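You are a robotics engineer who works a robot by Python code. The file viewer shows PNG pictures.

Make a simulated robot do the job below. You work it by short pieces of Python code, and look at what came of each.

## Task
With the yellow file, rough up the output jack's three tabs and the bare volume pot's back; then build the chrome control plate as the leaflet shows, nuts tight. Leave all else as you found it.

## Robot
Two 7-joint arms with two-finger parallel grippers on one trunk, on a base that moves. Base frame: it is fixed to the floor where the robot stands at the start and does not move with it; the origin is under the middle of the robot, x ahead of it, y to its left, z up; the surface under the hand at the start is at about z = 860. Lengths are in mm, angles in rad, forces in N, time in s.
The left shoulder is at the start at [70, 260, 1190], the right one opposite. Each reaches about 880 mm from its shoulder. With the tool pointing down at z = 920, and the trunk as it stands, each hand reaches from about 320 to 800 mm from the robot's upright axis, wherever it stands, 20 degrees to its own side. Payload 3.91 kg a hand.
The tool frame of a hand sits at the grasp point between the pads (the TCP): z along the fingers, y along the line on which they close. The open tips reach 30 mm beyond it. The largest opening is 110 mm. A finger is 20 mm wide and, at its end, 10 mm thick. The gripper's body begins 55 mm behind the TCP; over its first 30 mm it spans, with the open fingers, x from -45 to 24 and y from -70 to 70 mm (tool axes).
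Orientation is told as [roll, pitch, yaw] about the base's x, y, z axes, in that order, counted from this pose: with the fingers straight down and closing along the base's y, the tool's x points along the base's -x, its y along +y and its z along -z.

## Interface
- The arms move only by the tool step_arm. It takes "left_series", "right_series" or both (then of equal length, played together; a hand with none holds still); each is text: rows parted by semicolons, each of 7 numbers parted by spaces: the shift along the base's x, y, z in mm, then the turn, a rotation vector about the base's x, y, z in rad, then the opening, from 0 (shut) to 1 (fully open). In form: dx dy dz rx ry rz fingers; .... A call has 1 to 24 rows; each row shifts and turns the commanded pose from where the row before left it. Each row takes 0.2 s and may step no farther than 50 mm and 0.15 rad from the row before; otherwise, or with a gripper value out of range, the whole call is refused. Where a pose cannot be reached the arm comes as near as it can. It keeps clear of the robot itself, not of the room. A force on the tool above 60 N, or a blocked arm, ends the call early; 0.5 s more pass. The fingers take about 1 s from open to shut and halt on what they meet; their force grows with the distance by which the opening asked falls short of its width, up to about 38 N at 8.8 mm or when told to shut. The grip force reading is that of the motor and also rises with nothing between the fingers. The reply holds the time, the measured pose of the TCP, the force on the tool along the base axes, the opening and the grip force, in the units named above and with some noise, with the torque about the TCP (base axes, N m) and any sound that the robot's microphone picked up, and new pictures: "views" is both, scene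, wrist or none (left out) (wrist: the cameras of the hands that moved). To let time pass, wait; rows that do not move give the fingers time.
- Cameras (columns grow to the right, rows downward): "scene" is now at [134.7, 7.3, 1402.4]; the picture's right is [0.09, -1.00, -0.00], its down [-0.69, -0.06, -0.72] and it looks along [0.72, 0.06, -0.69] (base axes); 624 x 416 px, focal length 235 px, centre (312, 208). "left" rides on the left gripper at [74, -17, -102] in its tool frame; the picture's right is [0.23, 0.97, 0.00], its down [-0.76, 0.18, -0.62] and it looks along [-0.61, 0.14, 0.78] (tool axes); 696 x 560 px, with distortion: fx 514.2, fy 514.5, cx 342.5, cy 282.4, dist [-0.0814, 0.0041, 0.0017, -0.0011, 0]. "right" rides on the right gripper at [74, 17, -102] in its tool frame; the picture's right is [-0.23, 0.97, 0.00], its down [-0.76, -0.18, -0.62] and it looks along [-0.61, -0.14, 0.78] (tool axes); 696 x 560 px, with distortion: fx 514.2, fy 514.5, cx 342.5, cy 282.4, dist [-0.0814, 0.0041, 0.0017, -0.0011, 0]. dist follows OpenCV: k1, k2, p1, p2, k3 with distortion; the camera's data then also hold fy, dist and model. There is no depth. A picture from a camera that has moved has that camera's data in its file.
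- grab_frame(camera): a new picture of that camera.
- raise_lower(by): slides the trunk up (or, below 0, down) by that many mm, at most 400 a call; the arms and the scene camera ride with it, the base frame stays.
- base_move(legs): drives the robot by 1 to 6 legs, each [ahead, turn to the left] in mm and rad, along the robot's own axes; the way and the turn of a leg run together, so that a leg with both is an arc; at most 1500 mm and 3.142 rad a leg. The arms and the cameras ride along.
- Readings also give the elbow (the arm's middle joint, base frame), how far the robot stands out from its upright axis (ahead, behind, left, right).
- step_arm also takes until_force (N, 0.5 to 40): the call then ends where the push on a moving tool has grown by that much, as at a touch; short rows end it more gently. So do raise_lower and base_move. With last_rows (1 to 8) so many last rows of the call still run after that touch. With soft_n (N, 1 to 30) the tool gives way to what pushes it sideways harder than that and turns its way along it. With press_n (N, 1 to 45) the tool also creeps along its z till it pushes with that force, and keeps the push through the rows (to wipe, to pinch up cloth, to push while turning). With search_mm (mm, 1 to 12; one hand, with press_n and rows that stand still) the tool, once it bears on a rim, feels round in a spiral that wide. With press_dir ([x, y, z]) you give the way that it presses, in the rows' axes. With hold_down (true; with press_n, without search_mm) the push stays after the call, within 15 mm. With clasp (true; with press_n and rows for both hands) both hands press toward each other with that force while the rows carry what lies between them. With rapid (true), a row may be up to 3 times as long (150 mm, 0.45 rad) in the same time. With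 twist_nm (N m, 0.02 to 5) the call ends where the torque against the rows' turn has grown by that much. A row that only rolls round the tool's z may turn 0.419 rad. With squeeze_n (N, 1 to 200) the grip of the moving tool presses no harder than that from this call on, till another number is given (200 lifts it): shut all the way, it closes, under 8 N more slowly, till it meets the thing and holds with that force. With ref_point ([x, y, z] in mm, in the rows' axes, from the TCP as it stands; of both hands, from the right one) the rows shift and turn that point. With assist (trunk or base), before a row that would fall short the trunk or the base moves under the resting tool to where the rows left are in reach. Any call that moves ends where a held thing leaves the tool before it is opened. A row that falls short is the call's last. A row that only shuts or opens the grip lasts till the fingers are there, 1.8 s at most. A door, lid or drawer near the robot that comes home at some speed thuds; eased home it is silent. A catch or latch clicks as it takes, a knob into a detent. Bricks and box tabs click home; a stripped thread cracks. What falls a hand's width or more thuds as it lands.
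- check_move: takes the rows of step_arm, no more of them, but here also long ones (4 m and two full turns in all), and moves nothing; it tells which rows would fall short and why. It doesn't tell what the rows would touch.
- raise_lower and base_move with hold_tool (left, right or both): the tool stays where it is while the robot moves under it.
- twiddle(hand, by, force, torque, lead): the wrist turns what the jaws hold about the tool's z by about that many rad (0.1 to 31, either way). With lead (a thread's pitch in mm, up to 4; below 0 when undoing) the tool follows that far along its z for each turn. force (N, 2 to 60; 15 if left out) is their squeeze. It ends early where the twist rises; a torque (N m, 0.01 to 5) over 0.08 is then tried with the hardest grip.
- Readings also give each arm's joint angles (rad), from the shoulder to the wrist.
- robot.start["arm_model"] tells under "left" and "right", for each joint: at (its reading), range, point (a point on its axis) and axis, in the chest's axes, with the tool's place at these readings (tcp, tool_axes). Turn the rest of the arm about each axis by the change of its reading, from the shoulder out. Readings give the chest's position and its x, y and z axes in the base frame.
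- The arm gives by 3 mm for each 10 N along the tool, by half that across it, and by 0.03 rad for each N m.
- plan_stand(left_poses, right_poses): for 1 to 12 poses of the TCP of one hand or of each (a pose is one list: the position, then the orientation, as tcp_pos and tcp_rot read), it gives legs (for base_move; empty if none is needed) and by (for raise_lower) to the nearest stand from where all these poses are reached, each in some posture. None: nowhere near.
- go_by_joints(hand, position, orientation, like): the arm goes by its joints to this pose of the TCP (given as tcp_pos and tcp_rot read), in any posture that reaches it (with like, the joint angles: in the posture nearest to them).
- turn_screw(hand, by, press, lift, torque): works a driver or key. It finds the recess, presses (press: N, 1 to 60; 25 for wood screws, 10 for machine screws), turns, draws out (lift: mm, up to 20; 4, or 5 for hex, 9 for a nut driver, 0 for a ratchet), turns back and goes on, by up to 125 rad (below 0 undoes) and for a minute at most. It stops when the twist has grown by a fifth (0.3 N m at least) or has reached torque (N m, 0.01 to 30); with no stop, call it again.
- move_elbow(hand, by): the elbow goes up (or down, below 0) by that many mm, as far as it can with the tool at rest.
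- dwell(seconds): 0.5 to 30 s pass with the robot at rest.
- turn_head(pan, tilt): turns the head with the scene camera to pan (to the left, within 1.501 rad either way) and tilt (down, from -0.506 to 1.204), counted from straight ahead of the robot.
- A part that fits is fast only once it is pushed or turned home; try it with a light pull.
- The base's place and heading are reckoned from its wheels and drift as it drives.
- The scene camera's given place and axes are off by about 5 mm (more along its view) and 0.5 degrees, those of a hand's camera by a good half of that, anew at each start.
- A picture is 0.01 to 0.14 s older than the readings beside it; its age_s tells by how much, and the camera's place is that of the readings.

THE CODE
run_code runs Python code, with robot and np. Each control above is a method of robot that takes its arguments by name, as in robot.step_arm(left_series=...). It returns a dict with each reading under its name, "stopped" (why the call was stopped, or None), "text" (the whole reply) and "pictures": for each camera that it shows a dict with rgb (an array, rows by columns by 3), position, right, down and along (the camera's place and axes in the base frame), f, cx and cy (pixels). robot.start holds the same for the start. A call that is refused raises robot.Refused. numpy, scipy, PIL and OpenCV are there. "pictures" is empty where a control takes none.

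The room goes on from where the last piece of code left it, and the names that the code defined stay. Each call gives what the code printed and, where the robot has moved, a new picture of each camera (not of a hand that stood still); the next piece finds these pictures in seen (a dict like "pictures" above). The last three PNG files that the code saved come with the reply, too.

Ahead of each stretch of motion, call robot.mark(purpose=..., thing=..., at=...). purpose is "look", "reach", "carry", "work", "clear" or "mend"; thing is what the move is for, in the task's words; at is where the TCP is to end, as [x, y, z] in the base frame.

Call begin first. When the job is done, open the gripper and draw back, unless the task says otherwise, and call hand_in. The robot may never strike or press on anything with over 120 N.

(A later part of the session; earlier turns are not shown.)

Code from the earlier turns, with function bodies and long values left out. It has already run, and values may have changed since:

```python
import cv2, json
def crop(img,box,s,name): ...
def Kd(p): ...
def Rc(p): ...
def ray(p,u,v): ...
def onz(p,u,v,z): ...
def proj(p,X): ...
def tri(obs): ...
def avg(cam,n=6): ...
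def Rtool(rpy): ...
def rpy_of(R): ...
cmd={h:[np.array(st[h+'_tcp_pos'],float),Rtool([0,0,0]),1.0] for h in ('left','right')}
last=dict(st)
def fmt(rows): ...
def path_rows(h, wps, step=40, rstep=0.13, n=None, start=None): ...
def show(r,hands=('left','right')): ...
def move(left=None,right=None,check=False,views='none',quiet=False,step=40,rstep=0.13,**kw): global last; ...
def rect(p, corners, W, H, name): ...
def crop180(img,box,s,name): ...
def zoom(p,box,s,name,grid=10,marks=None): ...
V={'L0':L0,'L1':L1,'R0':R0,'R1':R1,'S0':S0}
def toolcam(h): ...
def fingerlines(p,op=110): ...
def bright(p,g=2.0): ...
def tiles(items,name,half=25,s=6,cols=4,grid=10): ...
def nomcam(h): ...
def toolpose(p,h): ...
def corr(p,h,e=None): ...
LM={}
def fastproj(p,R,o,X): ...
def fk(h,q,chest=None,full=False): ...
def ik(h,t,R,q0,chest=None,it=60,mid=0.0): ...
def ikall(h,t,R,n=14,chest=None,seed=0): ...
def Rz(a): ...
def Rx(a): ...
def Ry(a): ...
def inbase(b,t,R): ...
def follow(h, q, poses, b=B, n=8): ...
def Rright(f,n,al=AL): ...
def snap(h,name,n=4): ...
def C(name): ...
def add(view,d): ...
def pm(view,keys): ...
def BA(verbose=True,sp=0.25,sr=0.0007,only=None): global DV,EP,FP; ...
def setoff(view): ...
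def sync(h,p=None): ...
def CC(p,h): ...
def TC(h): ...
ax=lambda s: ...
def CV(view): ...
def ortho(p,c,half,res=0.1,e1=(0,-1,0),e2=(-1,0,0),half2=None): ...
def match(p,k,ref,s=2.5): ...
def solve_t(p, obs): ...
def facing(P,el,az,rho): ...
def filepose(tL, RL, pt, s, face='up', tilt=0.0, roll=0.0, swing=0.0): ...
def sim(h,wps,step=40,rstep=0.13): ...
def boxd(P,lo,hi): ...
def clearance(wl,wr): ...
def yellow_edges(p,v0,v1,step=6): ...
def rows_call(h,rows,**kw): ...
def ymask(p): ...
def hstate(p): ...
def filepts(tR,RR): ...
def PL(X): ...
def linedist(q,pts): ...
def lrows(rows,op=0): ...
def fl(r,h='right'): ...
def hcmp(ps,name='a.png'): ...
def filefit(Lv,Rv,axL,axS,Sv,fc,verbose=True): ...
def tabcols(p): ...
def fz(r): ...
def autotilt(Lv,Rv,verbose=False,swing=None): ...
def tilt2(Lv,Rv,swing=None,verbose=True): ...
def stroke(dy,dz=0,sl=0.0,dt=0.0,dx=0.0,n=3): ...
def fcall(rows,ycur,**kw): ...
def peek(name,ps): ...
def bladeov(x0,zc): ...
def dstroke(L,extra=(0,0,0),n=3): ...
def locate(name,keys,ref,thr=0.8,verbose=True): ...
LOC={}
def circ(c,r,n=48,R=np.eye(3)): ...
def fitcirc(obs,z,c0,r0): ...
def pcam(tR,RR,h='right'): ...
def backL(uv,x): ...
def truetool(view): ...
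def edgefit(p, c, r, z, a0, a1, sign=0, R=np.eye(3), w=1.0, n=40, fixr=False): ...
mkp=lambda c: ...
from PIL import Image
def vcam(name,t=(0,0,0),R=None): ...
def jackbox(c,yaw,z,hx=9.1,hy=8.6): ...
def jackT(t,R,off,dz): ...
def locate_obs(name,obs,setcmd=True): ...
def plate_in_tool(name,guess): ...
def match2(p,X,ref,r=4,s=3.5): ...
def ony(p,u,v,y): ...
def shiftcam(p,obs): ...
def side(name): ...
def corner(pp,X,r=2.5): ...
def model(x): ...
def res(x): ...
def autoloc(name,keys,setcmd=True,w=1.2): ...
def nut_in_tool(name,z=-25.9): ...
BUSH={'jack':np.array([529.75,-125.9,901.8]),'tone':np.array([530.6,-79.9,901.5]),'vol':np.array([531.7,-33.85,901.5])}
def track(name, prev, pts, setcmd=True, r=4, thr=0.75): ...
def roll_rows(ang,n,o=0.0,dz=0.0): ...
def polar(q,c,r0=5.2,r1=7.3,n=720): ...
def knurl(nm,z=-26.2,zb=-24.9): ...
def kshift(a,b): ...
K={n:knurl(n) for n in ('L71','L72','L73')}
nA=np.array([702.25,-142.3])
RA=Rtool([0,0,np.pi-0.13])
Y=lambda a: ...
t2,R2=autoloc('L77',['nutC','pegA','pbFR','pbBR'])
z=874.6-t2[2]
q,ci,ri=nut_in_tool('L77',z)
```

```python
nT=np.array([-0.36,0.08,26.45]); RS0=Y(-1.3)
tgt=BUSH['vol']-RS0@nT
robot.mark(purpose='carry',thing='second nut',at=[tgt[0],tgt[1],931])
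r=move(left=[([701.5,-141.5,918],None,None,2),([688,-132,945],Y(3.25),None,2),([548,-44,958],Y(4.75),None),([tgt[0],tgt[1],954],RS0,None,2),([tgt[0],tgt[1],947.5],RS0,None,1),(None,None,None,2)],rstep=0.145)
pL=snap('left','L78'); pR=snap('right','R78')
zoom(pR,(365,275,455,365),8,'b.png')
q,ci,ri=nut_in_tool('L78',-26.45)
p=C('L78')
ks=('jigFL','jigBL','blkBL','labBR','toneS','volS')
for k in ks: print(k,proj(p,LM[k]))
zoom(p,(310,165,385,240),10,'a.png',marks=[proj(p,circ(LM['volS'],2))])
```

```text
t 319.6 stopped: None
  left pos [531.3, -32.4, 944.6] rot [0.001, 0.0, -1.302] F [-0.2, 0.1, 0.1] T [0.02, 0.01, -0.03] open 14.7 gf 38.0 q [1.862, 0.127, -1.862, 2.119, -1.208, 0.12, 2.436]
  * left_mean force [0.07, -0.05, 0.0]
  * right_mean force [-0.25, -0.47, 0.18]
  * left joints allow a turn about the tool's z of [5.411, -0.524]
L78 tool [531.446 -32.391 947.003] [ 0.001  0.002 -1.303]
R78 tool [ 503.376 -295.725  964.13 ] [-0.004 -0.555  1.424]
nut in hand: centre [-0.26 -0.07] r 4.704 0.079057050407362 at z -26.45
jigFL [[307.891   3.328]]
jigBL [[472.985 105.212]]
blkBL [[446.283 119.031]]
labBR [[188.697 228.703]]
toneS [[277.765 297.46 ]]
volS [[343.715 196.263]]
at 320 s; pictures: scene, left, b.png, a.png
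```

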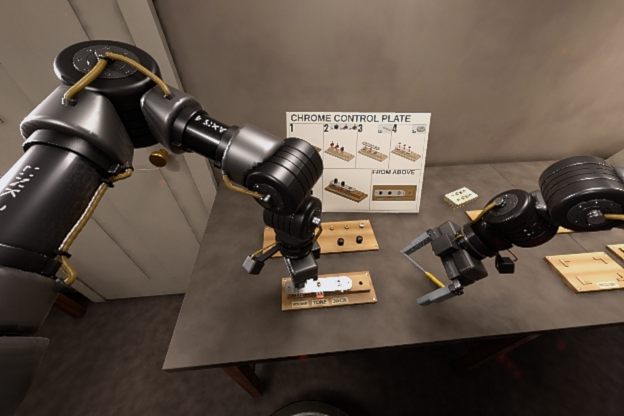

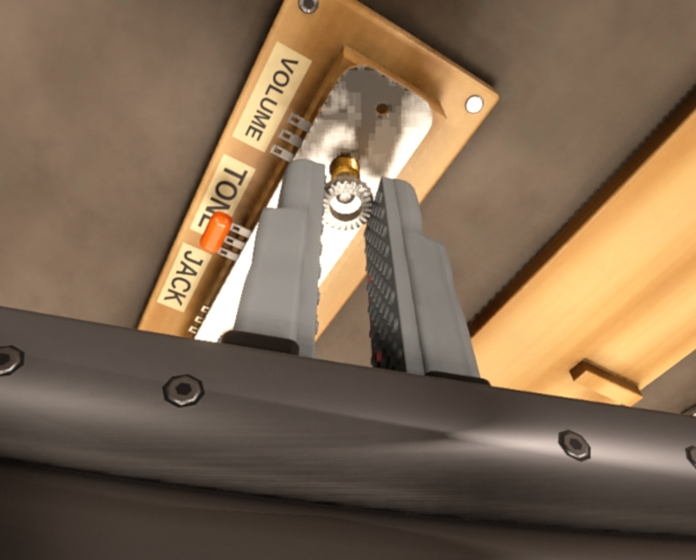

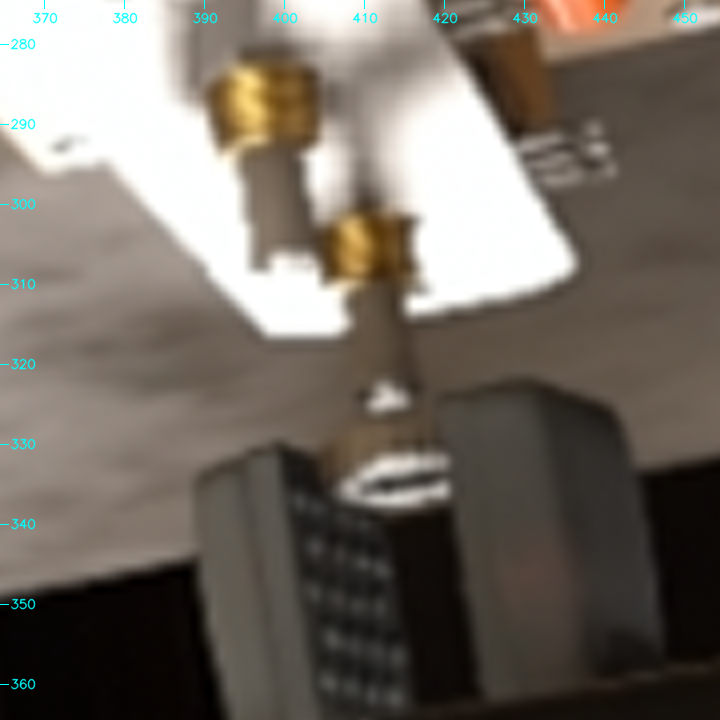

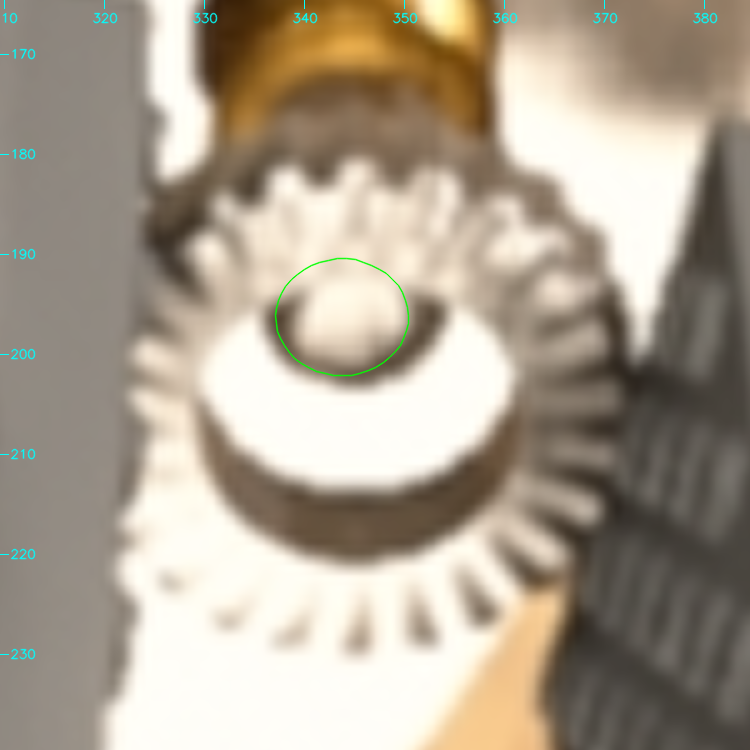

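```python
ks=('jigFL','jigBL','blkBL','labBR')
tiles([(p,proj(p,LM[k])[0],[proj(p,LM[k])]) for k in ks],'a.png',half=16,s=9,cols=4)
for k in ('jigBL','blkBL','jigFL'): print(k,match2(p,LM[k],LOC['L52'],r=5),match2(p,LM[k],LOC['L53'],r=5))
print('lab',match2(p,LM['labBR'],LOC['L66'],r=4))
```

```text
jigBL (array([ 3.5, -2.4,  0. ]), np.float32(0.72583395)) (array([ 3.5, -3.5,  0. ]), np.float32(0.8329618))
blkBL (array([-3. , -3.2,  0. ]), np.float32(0.62267125)) (array([-3.1, -3.4,  0. ]), np.float32(0.639792))
jigFL (array([-3.5, -3.5,  0. ]), np.float32(0.16129833)) (array([-3.5, -3.5,  0. ]), np.float32(0.15687713))
lab (array([0.2, 0.4, 0. ]), np.float32(0.9809493))
at 320 s; pictures: a.png
```

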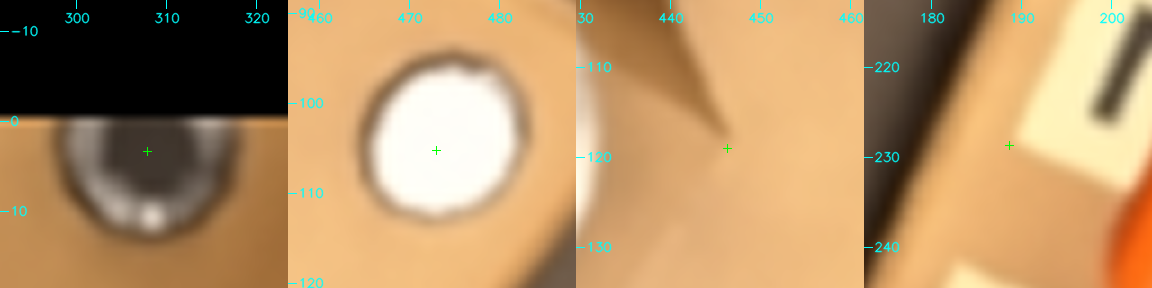

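```python
t2,R2=locate_obs('L78',{'jigFL':(308.2,3.2),'jigBL':(473.9,104.4),'blkBL':(446.8,118.3),'labBR':(189.3,228.2),'volS':(344.6,195.3)})
nb=t2+R2@(nT+[0,0,4.6]); print('nut bottom',nb,'shaft',onz(LOC['L78'],344.6,195.3,912.3))
d=BUSH['vol'][:2]-nb[:2]; print(d)
rows=[[d[0]*0.9,d[1]*0.9,-1.0,0,0,0,0],[0,0,-2,0,0,0,0]]+[[0,0,-3,0,0,0,0]]*3+[[0,0,0,0,0,0,0]]*2
r=rows_call('left',rows,until_force=3)
pL=snap('left','L79'); pR=snap('right','R79')
t2,R2=track('L79','L78',('jigBL','blkBL','labBR','jigFL'),r=5)
nb=t2+R2@(nT+[0,0,4.6]); print('nut bottom',nb)
zoom(LOC['L79'],(310,165,385,240),10,'a.png',marks=[proj(LOC['L79'],circ(LM['volS'],2))])
zoom(pR,(365,275,455,365),8,'b.png')
```

```text
L78 shift [-0.13 -0.22  0.24] rot [ 0.2 -0.1 -0.7] res 0.4 tool [531.31 -32.63 947.24] [ 0.001  0.002 -1.303]
nut bottom [531.499 -32.894 916.189] shaft [531.755 -33.779 912.3  ]
[ 0.201 -0.956]
t 321.2 stopped: None
  left pos [530.7, -33.7, 933.3] rot [-0.001, 0.002, -1.304] F [-1.7, 0.9, -0.2] T [0.0, -0.01, 0.0] open 14.7 gf 38.0 q [1.836, 0.119, -1.876, 2.108, -1.206, 0.091, 2.431]
  * left_mean force [0.5, -0.03, -0.15]
  * right_mean force [0.1, 0.08, 0.16]
  * left joints allow a turn about the tool's z of [5.411, -0.524]
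L79 tool [531.457 -33.908 935.472] [-0.002 -0.    -1.305]
R79 tool [ 503.386 -295.918  964.154] [-0.004 -0.555  1.424]
jigBL [0.5 0.5] 0.99; blkBL [ 1.3 -3.5] 0.72; labBR [0.4 0.2] 1.0; 
L79 shift [-0.37 -0.53 -0.36] rot [ 0.1 -0.1 -0.3] res 0.1 tool [531.08 -34.45 935.12] [-0.002  0.    -1.305]
nut bottom [531.202 -34.786 904.067]
at 321 s; pictures: scene, left, a.png, b.png
```

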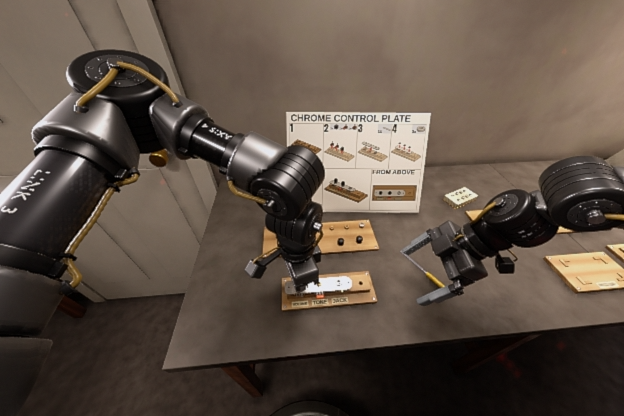

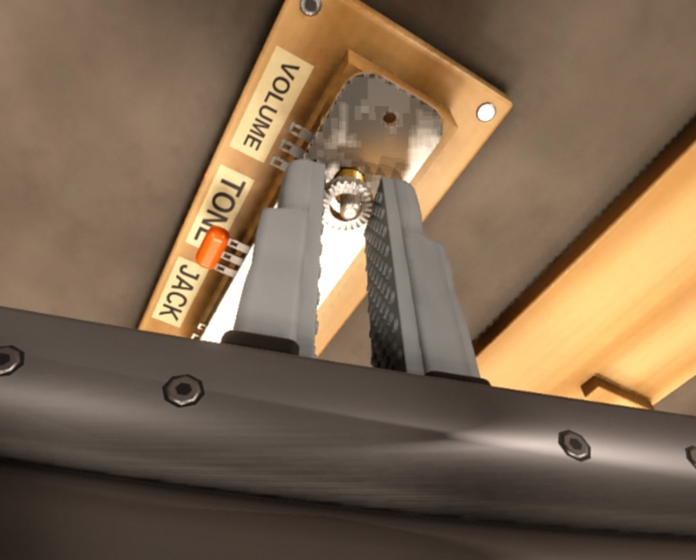

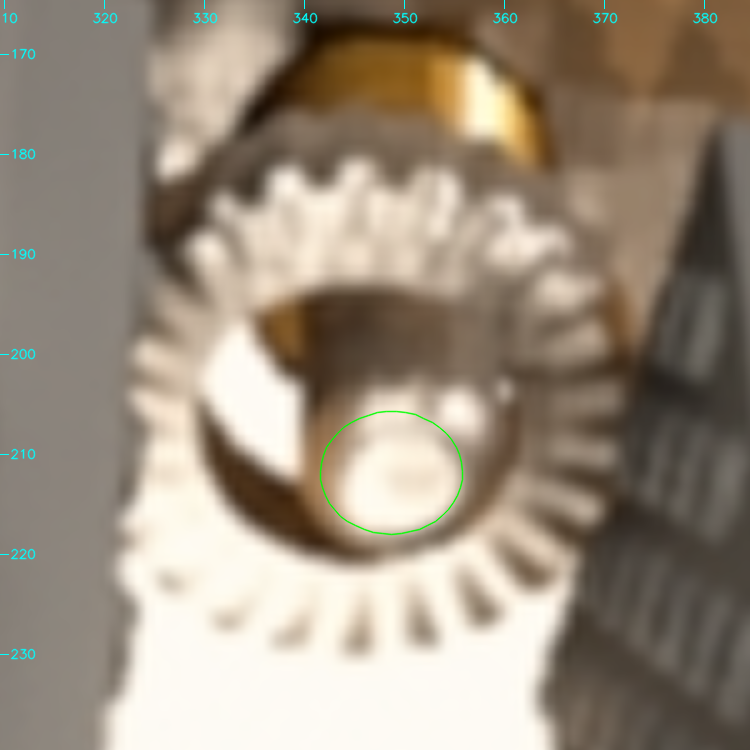

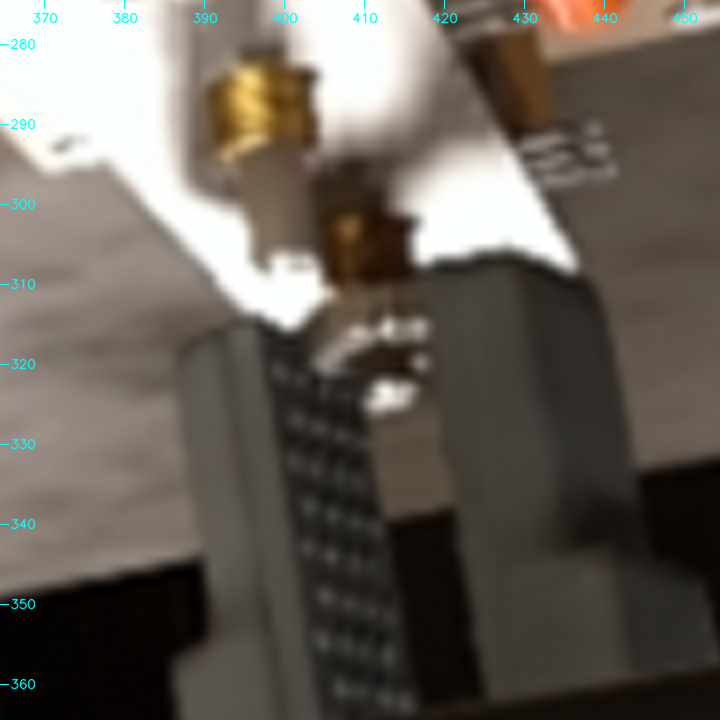

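```python
r=rows_call('left',[[0.6,0.6,-0.8,0,0,0,0],[0,0,-0.8,0,0,0,0]])
r=rows_call('left',[[0,0,0,0,0,0,0]]*6,press_n=2.5)
pL=snap('left','L80'); pR=snap('right','R80')
t2,R2=track('L80','L78',('jigBL','labBR','jigFL'),r=5)
nb=t2+R2@(nT+[0,0,4.6]); print('nut bottom',nb)
zoom(LOC['L80'],(310,165,385,240),10,'a.png',marks=[proj(LOC['L80'],circ(LM['volS'],2))])
zoom(pR,(365,275,455,365),8,'b.png')
```

```text
t 322.0 stopped: None
  left pos [531.3, -33.2, 933.5] rot [-0.001, 0.002, -1.304] F [0.4, 0.3, 0.2] T [0.04, -0.01, 0.01] open 14.7 gf 38.1 q [1.833, 0.12, -1.878, 2.107, -1.206, 0.087, 2.429]
  * left joints allow a turn about the tool's z of [5.411, -0.524]
t 323.4 stopped: None
  left pos [532.0, -33.4, 928.1] rot [-0.001, 0.002, -1.304] F [0.3, 0.7, 3.6] T [0.05, -0.04, 0.02] open 14.7 gf 38.0 q [1.824, 0.119, -1.883, 2.103, -1.204, 0.08, 2.426]
  * left_mean force [0.33, 0.01, 0.28]
  * right_mean force [0.28, -0.04, 0.14]
  * left joints allow a turn about the tool's z of [5.411, -0.524]
L80 tool [532.247 -34.797 929.666] [-0.     0.002 -1.305]
R80 tool [ 503.3   -295.82   964.258] [-0.004 -0.555  1.425]
jigBL [ 0.5 -1.3] 0.99; labBR [ 0.6 -1.1] 1.0; 
L80 shift [-0.59  1.32  0.23] rot [-0.1  0.1  0.1] res 0.1 tool [531.66 -33.47 929.89] [-0.     0.002 -1.305]
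nut bottom [531.807 -33.751 898.844]
at 323 s; pictures: scene, left, a.png, b.png
```

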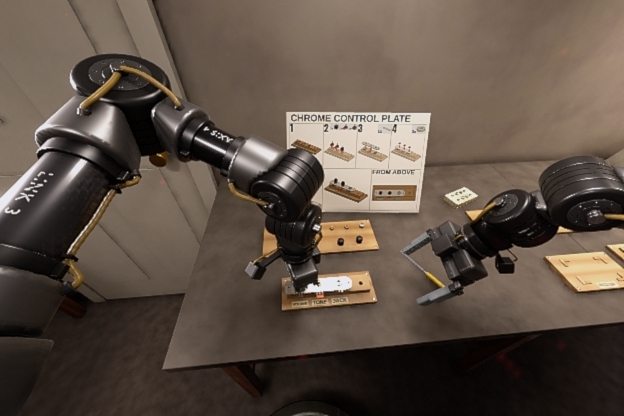

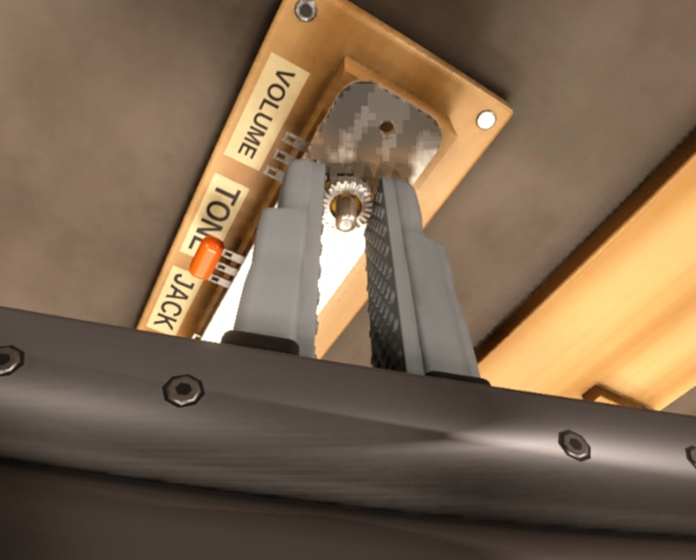

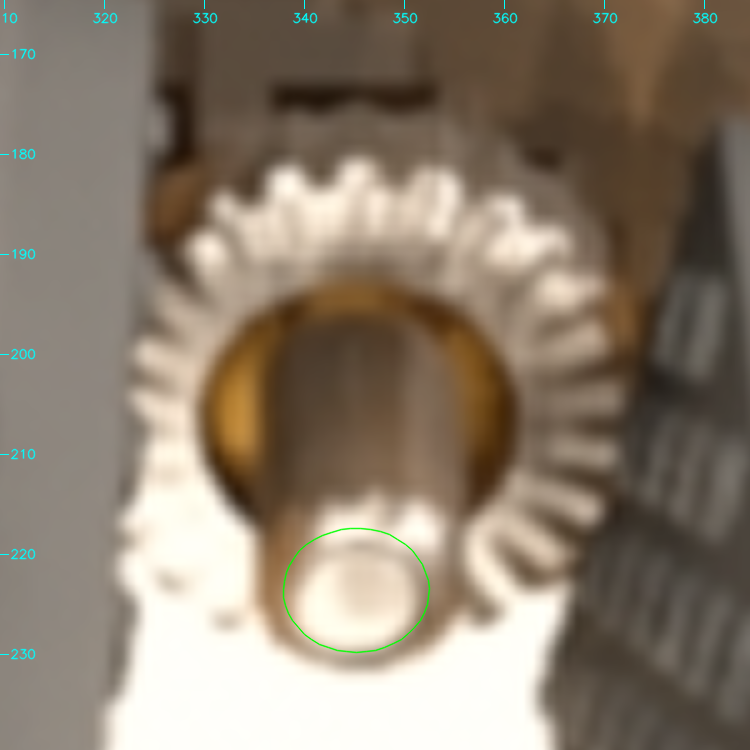

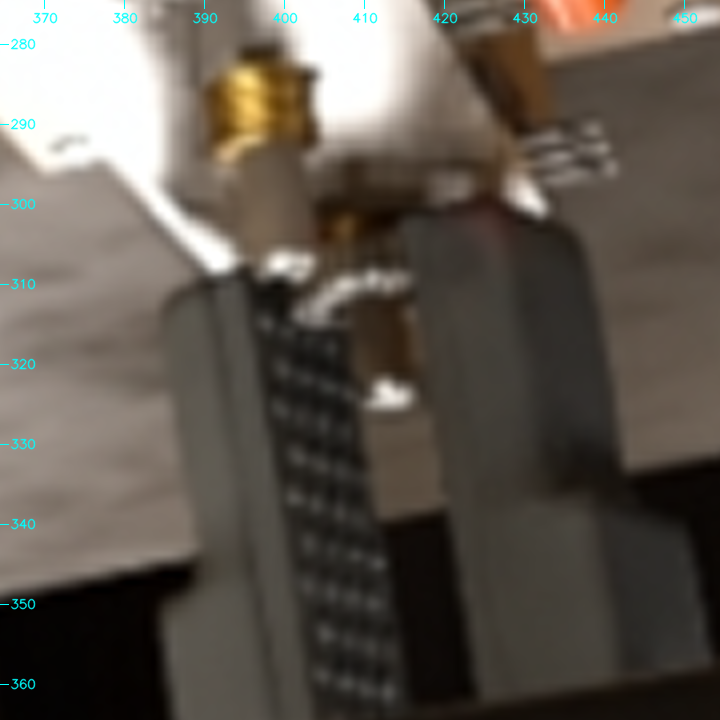

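```python
robot.mark(purpose='work',thing='nut on the volume pot',at=[531.7,-33.8,927.6])
def stroke(h,ang=4.6,tw=0.15,press=2.0):
    n=int(np.ceil(ang/0.4185)); return rows_call(h,roll_rows(ang,n),press_n=press,twist_nm=tw)
def back(h,ang=4.6,d=(0,0,0),o=0.21):
    n=int(np.ceil(ang/0.4185))
    rows=[[0,0,0,0,0,0,o]]
    if np.any(np.array(d)!=0): rows.append([d[0],d[1],d[2],0,0,0.14,o]); ang-=0.14
    rows+=roll_rows(-ang,n,o)+[[0,0,0,0,0,0,o]]+[[0,0,0,0,0,0,0.0]]
    return rows_call(h,rows)
r=stroke('left')
assert not r['stopped']
pL=snap('left','L81')
r=back('left')
pL=snap('left','L82'); pR=snap('right','R82')
t2,R2=track('L82','L80',('jigBL','labBR','jigFL','volS'),r=4)
print(t2+R2@[0,0,28])
zoom(LOC['L82'],(310,165,385,240),10,'a.png',marks=[proj(LOC['L82'],circ(LM['volS'],2))])
a=zoom(V['R80'],(385,280,445,340),9,None); b=zoom(V['R82'],(385,280,445,340),9,None); Image.fromarray(np.hstack([a,b])).save('b.png')
```

```text
t 326.3 stopped: None
  left pos [532.4, -33.9, 928.1] rot [-0.003, 0.004, 0.38] F [-0.1, 1.8, 2.2] T [0.06, 0.03, 0.02] open 14.7 gf 38.5 q [1.895, 0.096, -1.983, 2.11, -1.082, 0.091, -2.166]
  * left joints allow a turn about the tool's z of [0.873, -5.061]
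L81 tool [532.155 -32.866 930.085] [-0.004  0.002  0.378]
t 329.9 stopped: None
  left pos [531.0, -34.1, 926.7] rot [0.002, -0.001, -1.304] F [0.2, 0.1, 0.6] T [0.01, 0.0, -0.01] open 14.9 gf 37.5 q [1.817, 0.122, -1.878, 2.107, -1.211, 0.072, 2.426]
  * left_mean force [0.0, 0.23, -0.15]
  * right_mean force [-0.21, 0.02, 0.3]
  * left joints allow a turn about the tool's z of [5.411, -0.524]
L82 tool [532.374 -32.844 928.715] [ 0.003 -0.002 -1.303]
R82 tool [ 503.498 -295.919  964.159] [-0.004 -0.555  1.424]
jigBL [1.1 0.3] 0.99; labBR [ 1.  -0.1] 1.0; jigFL [0.7 0.4] 0.92; volS [ 1.1 -0.2] 0.93; 
L82 shift [-0.76 -0.46 -0.86] rot [-0.7  0.  -0.6] res 0.6 tool [531.61 -33.28 927.85] [ 0.002 -0.003 -1.304]
[531.697 -33.343 899.852]
at 330 s; pictures: scene, a.png, b.png
```

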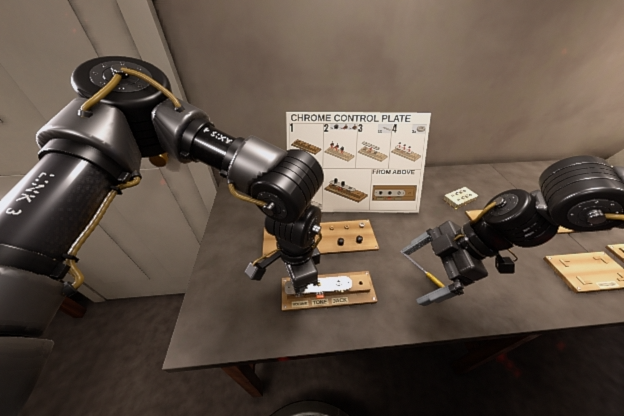

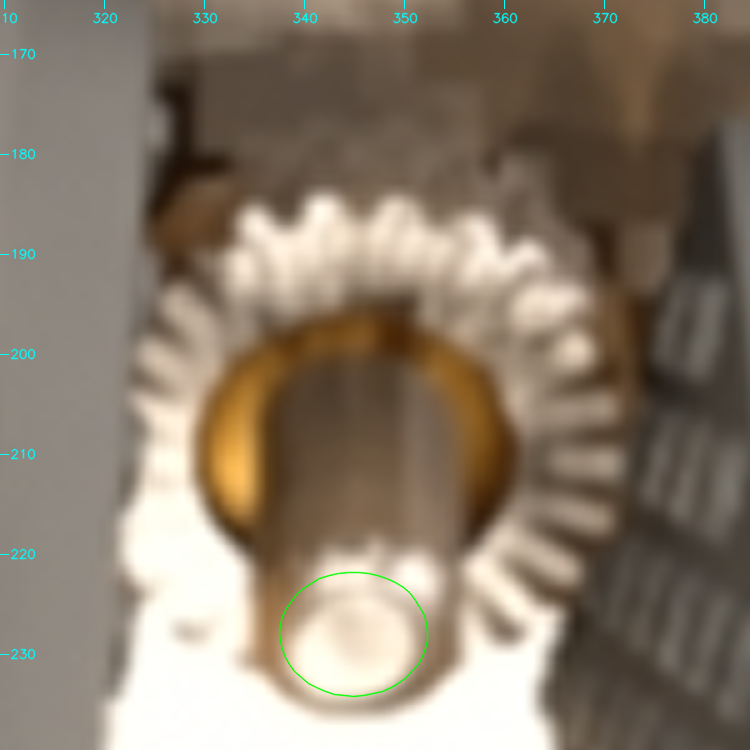

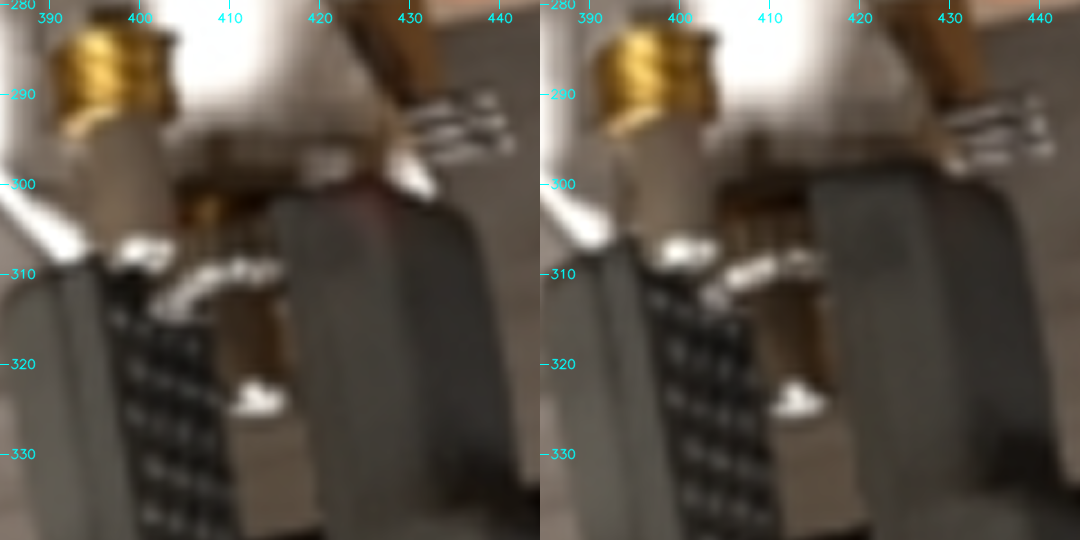

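```python
r=stroke('left',press=1.5)
assert not r['stopped']
pL=snap('left','L83')
r=back('left',d=(0,-0.15,1.7))
pL=snap('left','L84'); pR=snap('right','R84')
t2,R2=track('L84','L80',('jigBL','labBR','jigFL','volS'),r=4)
print(t2+R2@[0,0,28])
zoom(LOC['L84'],(310,165,385,240),10,'a.png',marks=[proj(LOC['L84'],circ(LM['volS'],2))])
a=zoom(V['R82'],(385,280,445,340),9,None); b=zoom(V['R84'],(385,280,445,340),9,None); Image.fromarray(np.hstack([a,b])).save('b.png')
```

```text
t 332.9 stopped: None
  left pos [532.4, -33.9, 926.3] rot [-0.003, 0.0, 0.383] F [-0.1, -1.7, -0.3] T [-0.04, 0.03, 0.05] open 14.7 gf 38.4 q [1.89, 0.096, -1.979, 2.112, -1.087, 0.086, -2.159]
  * left joints allow a turn about the tool's z of [0.873, -5.061]
L83 tool [532.582 -32.306 927.436] [-0.004  0.     0.384]
t 336.8 stopped: None
  left pos [530.5, -32.7, 926.5] rot [0.001, 0.001, -1.3] F [0.6, 0.7, 1.2] T [0.0, -0.03, 0.01] open 14.6 gf 38.4 q [1.827, 0.115, -1.892, 2.105, -1.196, 0.075, 2.433]
  * left_mean force [-0.03, -0.17, 0.02]
  * right_mean force [0.04, 0.1, -0.33]
  * left joints allow a turn about the tool's z of [5.411, -0.524]
L84 tool [532.006 -33.562 928.076] [ 0.001  0.002 -1.3  ]
R84 tool [ 503.485 -295.821  964.046] [-0.004 -0.555  1.424]
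jigBL [0.6 0.2] 0.99; labBR [0.9 0.6] 1.0; jigFL [0.7 0.3] 0.96; volS [0.2 0.4] 0.96; 
L84 shift [-0.7  -0.15  0.56] rot [-0.   1.5 -0.2] res 1.0 tool [531.38 -33.71 928.62] [-0.     0.002 -1.3  ]
[531.349 -33.652 900.62 ]
at 337 s; pictures: scene, a.png, b.png
```

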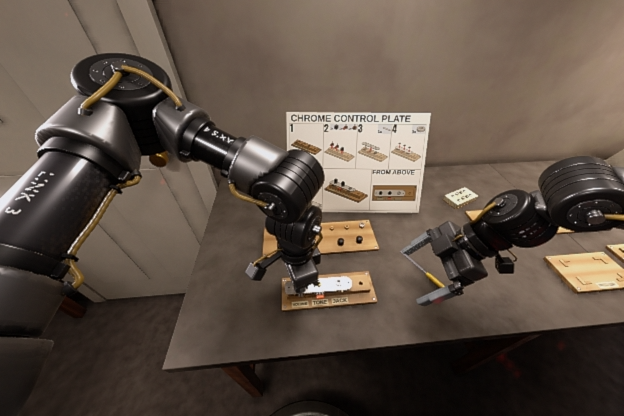

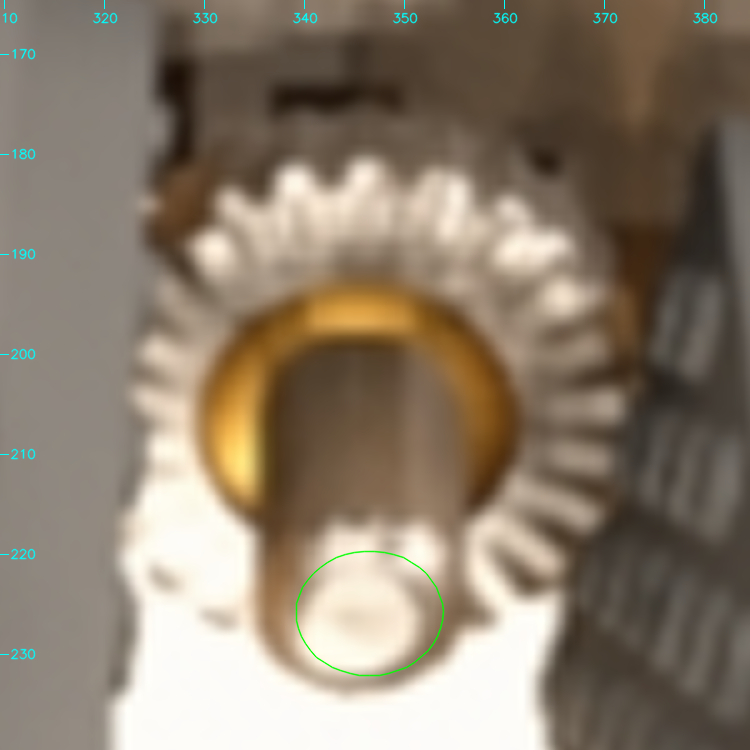

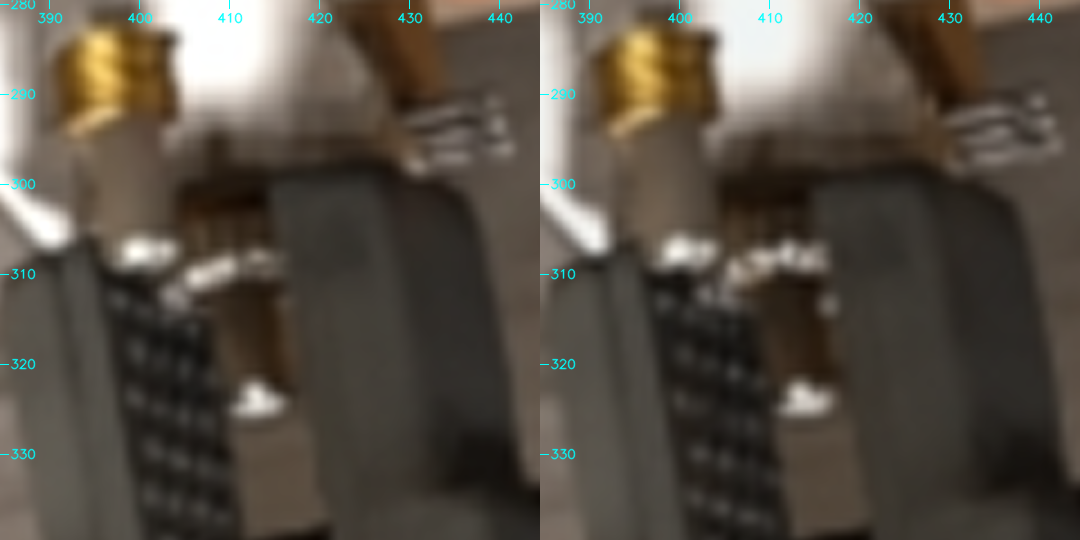

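```python
for i,nm in enumerate(('L85','L86')):
    r=stroke('left',press=1.5)
    if r['stopped']: break
    r=back('left',d=(0.1 if i==0 else 0,0,1.0))
    snap('left',nm)
    t2,R2=track(nm,'L80',('jigBL','labBR','jigFL','volS'),r=4)
    print(t2+R2@[0,0,28]); cur=nm
    if not 927.2<t2[2]<929.2: break
pR=snap('right','R86')
zoom(LOC[cur],(310,165,385,240),10,'a.png',marks=[proj(LOC[cur],circ(LM['volS'],2))])
a=zoom(V['R84'],(385,280,445,340),9,None); b=zoom(V['R86'],(385,280,445,340),9,None); Image.fromarray(np.hstack([a,b])).save('b.png')
```

```text
t 339.7 stopped: None
  left pos [531.1, -33.5, 926.2] rot [-0.005, 0.002, 0.377] F [0.3, -0.9, 4.1] T [-0.05, 0.02, 0.03] open 14.6 gf 38.2 q [1.899, 0.094, -1.993, 2.114, -1.07, 0.086, -2.164]
  * left joints allow a turn about the tool's z of [0.873, -5.061]
t 343.8 stopped: None
  left pos [530.9, -33.1, 926.7] rot [0.003, 0.001, -1.297] F [-0.7, 0.2, -0.7] T [-0.03, 0.02, 0.0] open 14.5 gf 38.0 q [1.841, 0.112, -1.913, 2.107, -1.171, 0.075, 2.438]
  * left_mean force [-0.31, 0.06, 0.09]
  * right_mean force [0.04, -0.1, -0.13]
  * left joints allow a turn about the tool's z of [5.411, -0.524]
L85 tool [532.366 -32.576 927.778] [ 0.002  0.001 -1.298]
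jigBL [0.8 0.8] 0.99; labBR [1.2 1.3] 1.0; jigFL [0.9 1. ] 0.92; volS [0.7 0.8] 0.91; 
L85 shift [-0.91 -0.78  0.34] rot [-1.   0.8  0.1] res 0.8 tool [531.49 -33.31 928.11] [ 0.001 -0.    -1.297]
[531.508 -33.306 900.108]
t 346.7 stopped: None
  left pos [530.6, -33.9, 926.1] rot [0.006, 0.0, 0.38] F [0.3, 0.0, 1.0] T [-0.01, 0.01, 0.0] open 14.5 gf 37.8 q [1.913, 0.079, -2.012, 2.108, -1.051, 0.098, -2.155]
  * left joints allow a turn about the tool's z of [0.873, -5.061]
t 350.5 stopped: None
  left pos [531.1, -35.2, 927.5] rot [0.0, 0.004, -1.299] F [0.8, 0.3, 0.8] T [0.0, 0.01, -0.04] open 14.6 gf 37.7 q [1.812, 0.119, -1.868, 2.101, -1.223, 0.075, 2.429]
  * left_mean force [0.09, 0.32, 0.1]
  * right_mean force [0.17, -0.17, -0.15]
  * left joints allow a turn about the tool's z of [5.411, -0.524]
L86 tool [532.928 -34.423 928.958] [ 0.002  0.002 -1.301]
jigBL [ 2.1 -0.3] 1.0; labBR [ 1.8 -0.7] 1.0; volS [ 1.3 -0.7] 0.93; 
L86 shift [-1.64  0.24 -0.56] rot [-0.1  1.6 -0.4] res 1.8 tool [531.36 -34.18 928.39] [ 0.     0.003 -1.301]
[531.353 -34.11  900.393]
R86 tool [ 503.38  -295.917  964.151] [-0.004 -0.555  1.424]
at 351 s; pictures: scene, a.png, b.png
```

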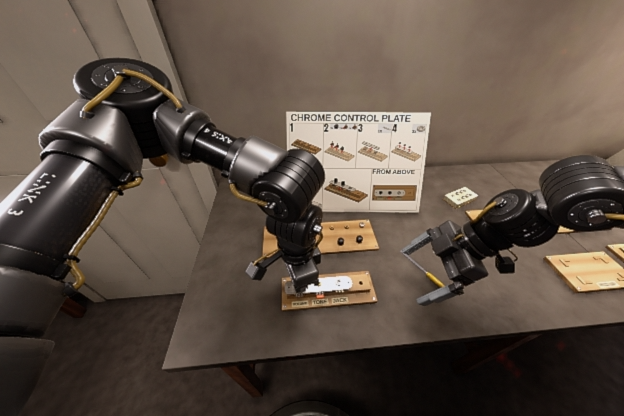

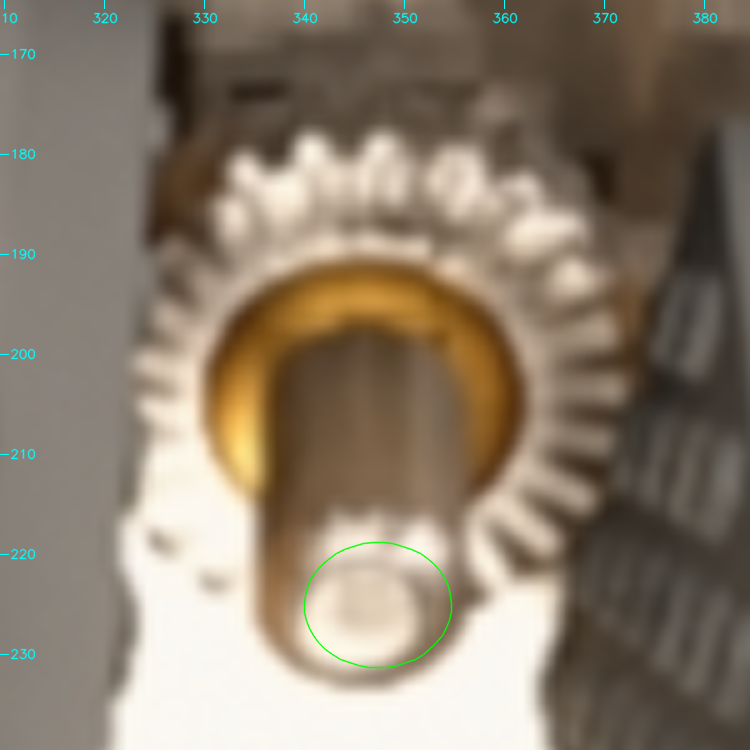

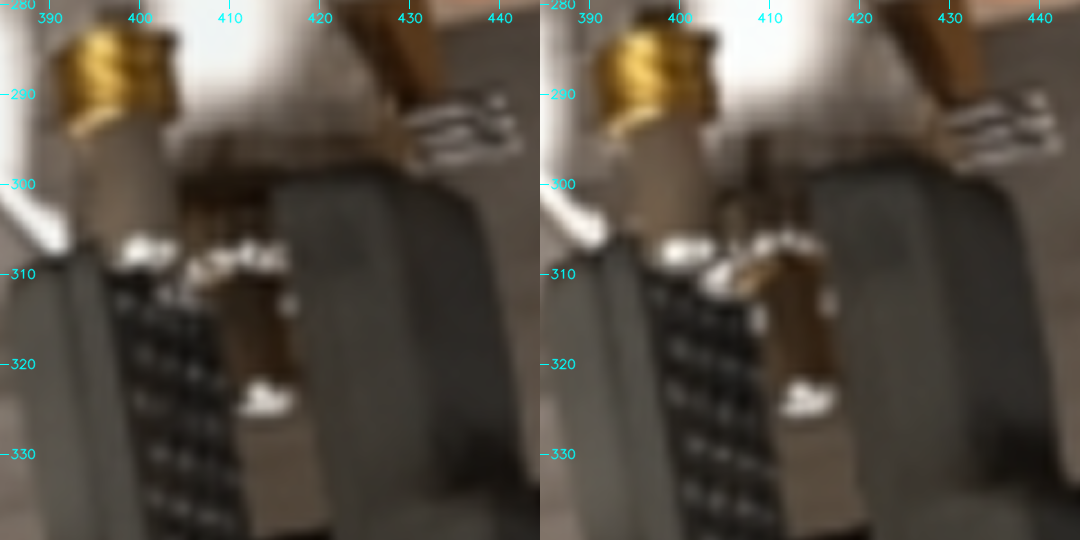

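```python
y0=last['left_joint angles'][6]
r=stroke('left',press=1.5,tw=0.15)
print('turned',y0-last['left_joint angles'][6])
pL=snap('left','L87')
t2,R2=track('L87','L80',('jigBL','labBR','jigFL','volS'),r=4)
zoom(LOC['L87'],(300,155,395,250),8,'a.png')
```

```text
t 353.4 stopped: None
  left pos [531.3, -33.7, 926.4] rot [-0.001, -0.001, 0.383] F [2.2, 0.5, 0.2] T [-0.03, -0.09, 0.05] open 14.6 gf 38.5 q [1.885, 0.094, -1.969, 2.11, -1.103, 0.087, -2.155]
  * left joints allow a turn about the tool's z of [0.873, -5.061]
turned 4.584
L87 tool [532.745 -33.199 927.442] [-0.002 -0.002  0.382]
jigBL [-0.3 -3.5] 0.39; jigFL [-1.8  3.5] 0.2; volS [-1.3 -1.1] 0.63; 
code27:23: RuntimeWarning: Mean of empty slice.
  R=Rc(p);o=np.array(p['position']);X=np.array([LM[k] for k in obs]);U=np.array(list(obs.values()));c=X.mean(0)
numpy/_core/_methods.py:144: RuntimeWarning: invalid value encountered in scalar divide
  ret = ret.dtype.type(ret / rcount)
Traceback (most recent call last):
  File "code112", line 3, in locate_obs
    x,e=solve_t(p,obs); t,R=toolpose(V[name],h); c=np.mean([LM[k] for k in obs],0); Q=cv2.Rodrigues(x[3:])[0]
        ~~~~~~~^^^^^^^
  File "code27", line 27, in solve_t
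    r=least_squares(res,np.zeros(6),loss='soft_l1'); return r.x,np.round(r.fun[:-6].reshape(-1,2)*0.4,1)
  File "code27", line 26, in res
    return np.r_[(fastproj(p,Q@R,Q@(o-c)+c+x[:3],X)-U).ravel()/0.4,x[:3]/1.0,x[3:]/0.0015]
                  ~~~~~~~~^^^^^^^^^^^^^^^^^^^^^^^^^
  File "code12", line 26, in fastproj
    c=(np.atleast_2d(X)-o)@R; x=c[:,0]/c[:,2];y=c[:,1]/c[:,2]
       ~~~~~~~~~~~~~~~~^~
ValueError: operands could not be broadcast together with shapes (1,0) (3,)
at 353 s; pictures: scene, left
```

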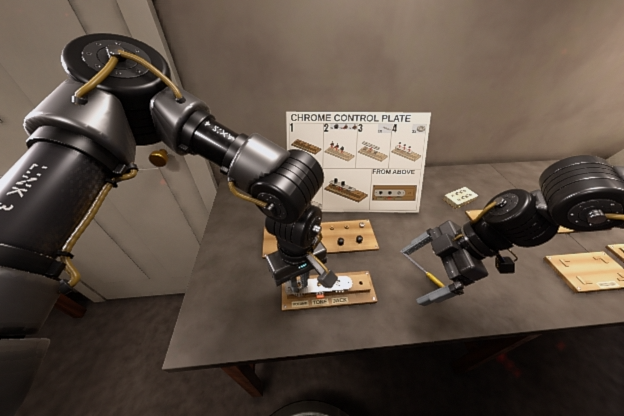

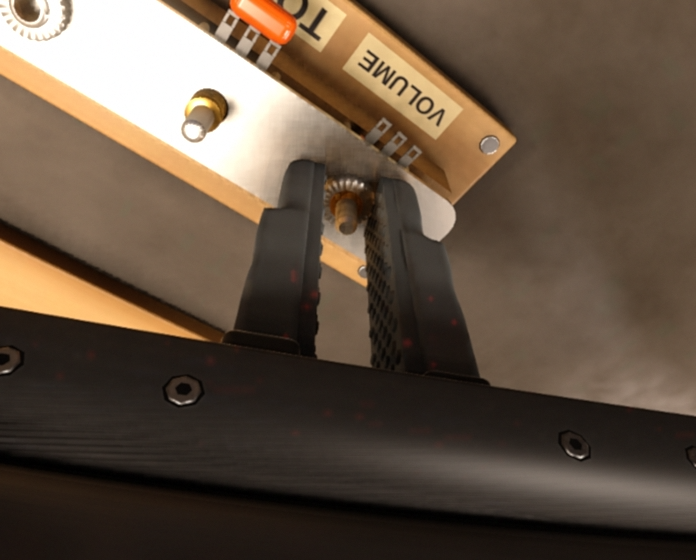

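```python
r=back('left',d=(-0.1,0,0.7))
snap('left','L88'); t2,R2=track('L88','L80',('jigBL','labBR','jigFL','volS'),r=4); print(t2+R2@[0,0,28])
assert 927.0<t2[2]<928.8
y0=last['left_joint angles'][6]
r=rows_call('left',roll_rows(4.2,20),twist_nm=0.15)
print('turned',y0-last['left_joint angles'][6])
pL=snap('left','L89'); pR=snap('right','R89')
a=zoom(V['L88'],(300,155,395,250),6,None); b=zoom(V['L89'],(300,155,395,250),6,None); Image.fromarray(np.hstack([a,b])).save('a.png')
```

```text
t 357.7 stopped: None
  left pos [530.6, -33.2, 927.1] rot [0.007, 0.003, -1.298] F [1.6, 0.9, 1.2] T [0.0, -0.05, -0.03] open 14.7 gf 38.3 q [1.819, 0.113, -1.881, 2.105, -1.213, 0.07, 2.438]
  * left_mean force [0.98, 0.27, 0.41]
  * right_mean force [0.05, -0.08, 0.06]
  * left joints allow a turn about the tool's z of [5.411, -0.524]
L88 tool [531.886 -33.977 927.772] [ 0.007  0.002 -1.297]
jigBL [ 1.1 -0. ] 0.99; labBR [ 1.2 -0.2] 1.0; volS [ 0.3 -0.4] 0.92; 
L88 shift [-0.94  0.05 -0.13] rot [-0.1  1.2 -1. ] res 2.6 tool [531.01 -33.92 927.64] [ 0.006  0.002 -1.298]
[531.147 -33.817 899.645]
t 361.0 stopped: stopped in row 13 (left hand): the torque grew by the amount asked; the commanded pose is now the measured one
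  left pos [531.0, -32.8, 926.8] rot [0.001, 0.001, 2.405] F [-0.5, 1.3, -0.7] T [0.02, 0.02, -0.15] open 14.7 gf 37.8 q [1.899, 0.089, -1.991, 2.112, -1.075, 0.089, -0.133]
  * left joints allow a turn about the tool's z of [2.793, -3.142]
  * stopped in row 13 (left hand) the torque grew by the amount asked; the commanded pose is now the measured one
turned 2.571
L89 tool [531.147 -33.109 927.251] [-0.001  0.     2.403]
R89 tool [ 503.391 -295.825  964.14 ] [-0.004 -0.555  1.424]
at 361 s; pictures: scene, left, a.png
```

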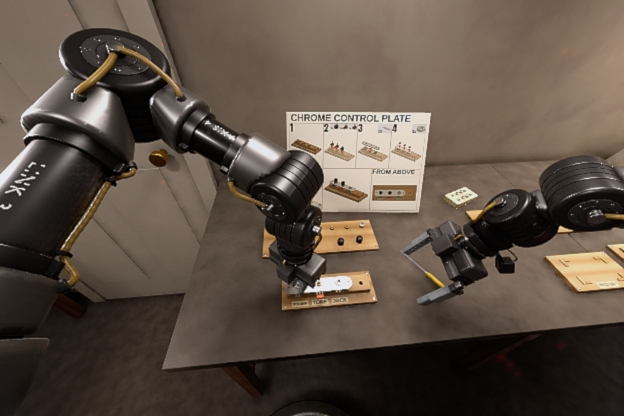

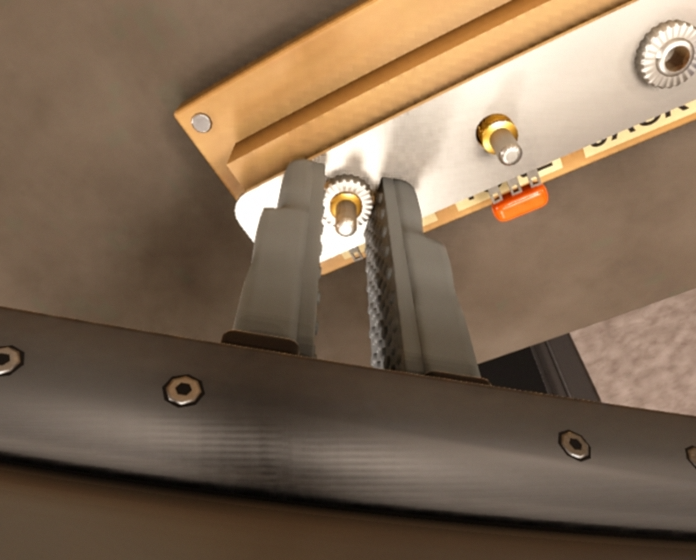

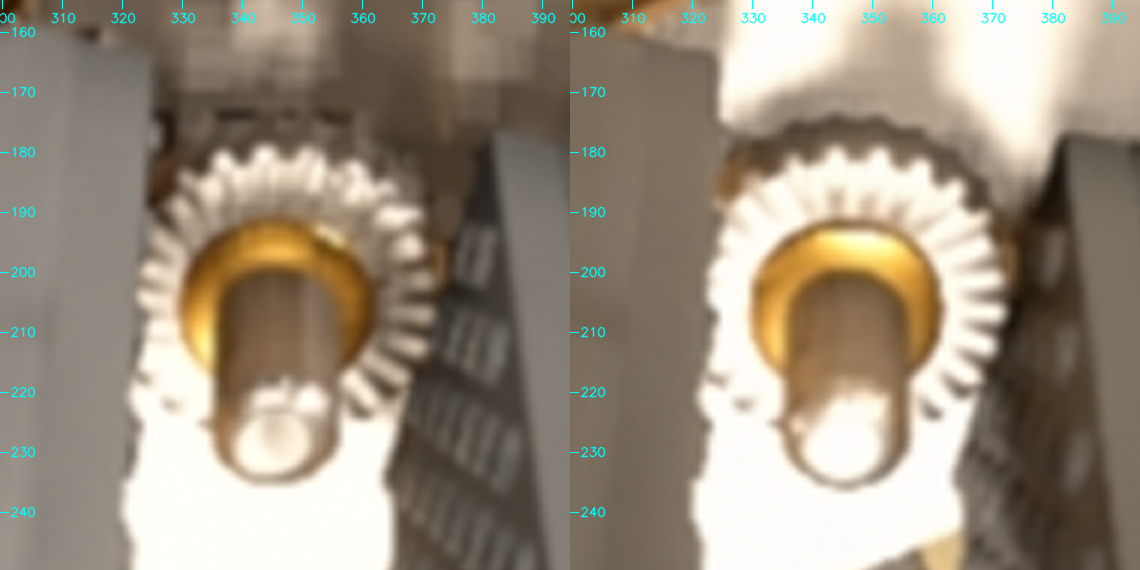

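```python
def knurl2(nm,z=-26.8):
    q=vcam(nm); c,r_,e=edgefit(q,[0,0,z],4.65,z,-100,100,w=0.9,fixr=True)
    return polar(q,np.r_[c,z],5.6,7.4)
def kshift2(a,b,wins=((-70,70),(40,200),(-200,-40))):
    out=[]
    for lo,hi in wins:
        ph=[]
        for P in (a,b):
            g=np.log(P.astype(float).mean((0,2))+5); g=g-cv2.GaussianBlur(np.r_[g,g,g][None],(0,0),12)[0][720:1440]
            i=np.arange(lo,hi); ph.append(np.angle(np.sum(g[i]*np.hanning(len(i))*np.exp(-1j*24*i*2*np.pi/720))))
        out.append((-((ph[1]-ph[0]+np.pi)%(2*np.pi)-np.pi)/24+0.04)%0.2618-0.04)
    return np.round(out,3)
K['L89']=knurl2('L89'); prev='L89'
for nm in ('L90','L91','L92'):
    r=rows_call('left',roll_rows(0.2,3),twist_nm=0.5)
    snap('left',nm); K[nm]=knurl2(nm); s=kshift2(K[prev],K[nm]); print('slip',s); prev=nm
    if r['stopped'] or np.median(s)>0.1: break
Image.fromarray(np.vstack([cv2.resize(np.roll(K[n],360,1),(1440,70)) for n in ('L89','L90','L91','L92') if n in K])).save('a.png')
```

```text
t 362.0 stopped: None
  left pos [530.7, -32.6, 926.7] rot [-0.004, 0.004, 2.215] F [1.4, 1.1, 0.9] T [0.02, -0.06, 0.12] open 14.6 gf 37.2 q [1.904, 0.086, -1.995, 2.115, -1.072, 0.086, -0.318]
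  * left joints allow a turn about the tool's z of [2.618, -3.316]
L90 tool [532.031 -32.599 926.706] [-0.005  0.003  2.213]
slip [0.105 0.01  0.178]
at 362 s; pictures: scene, left, a.png
```

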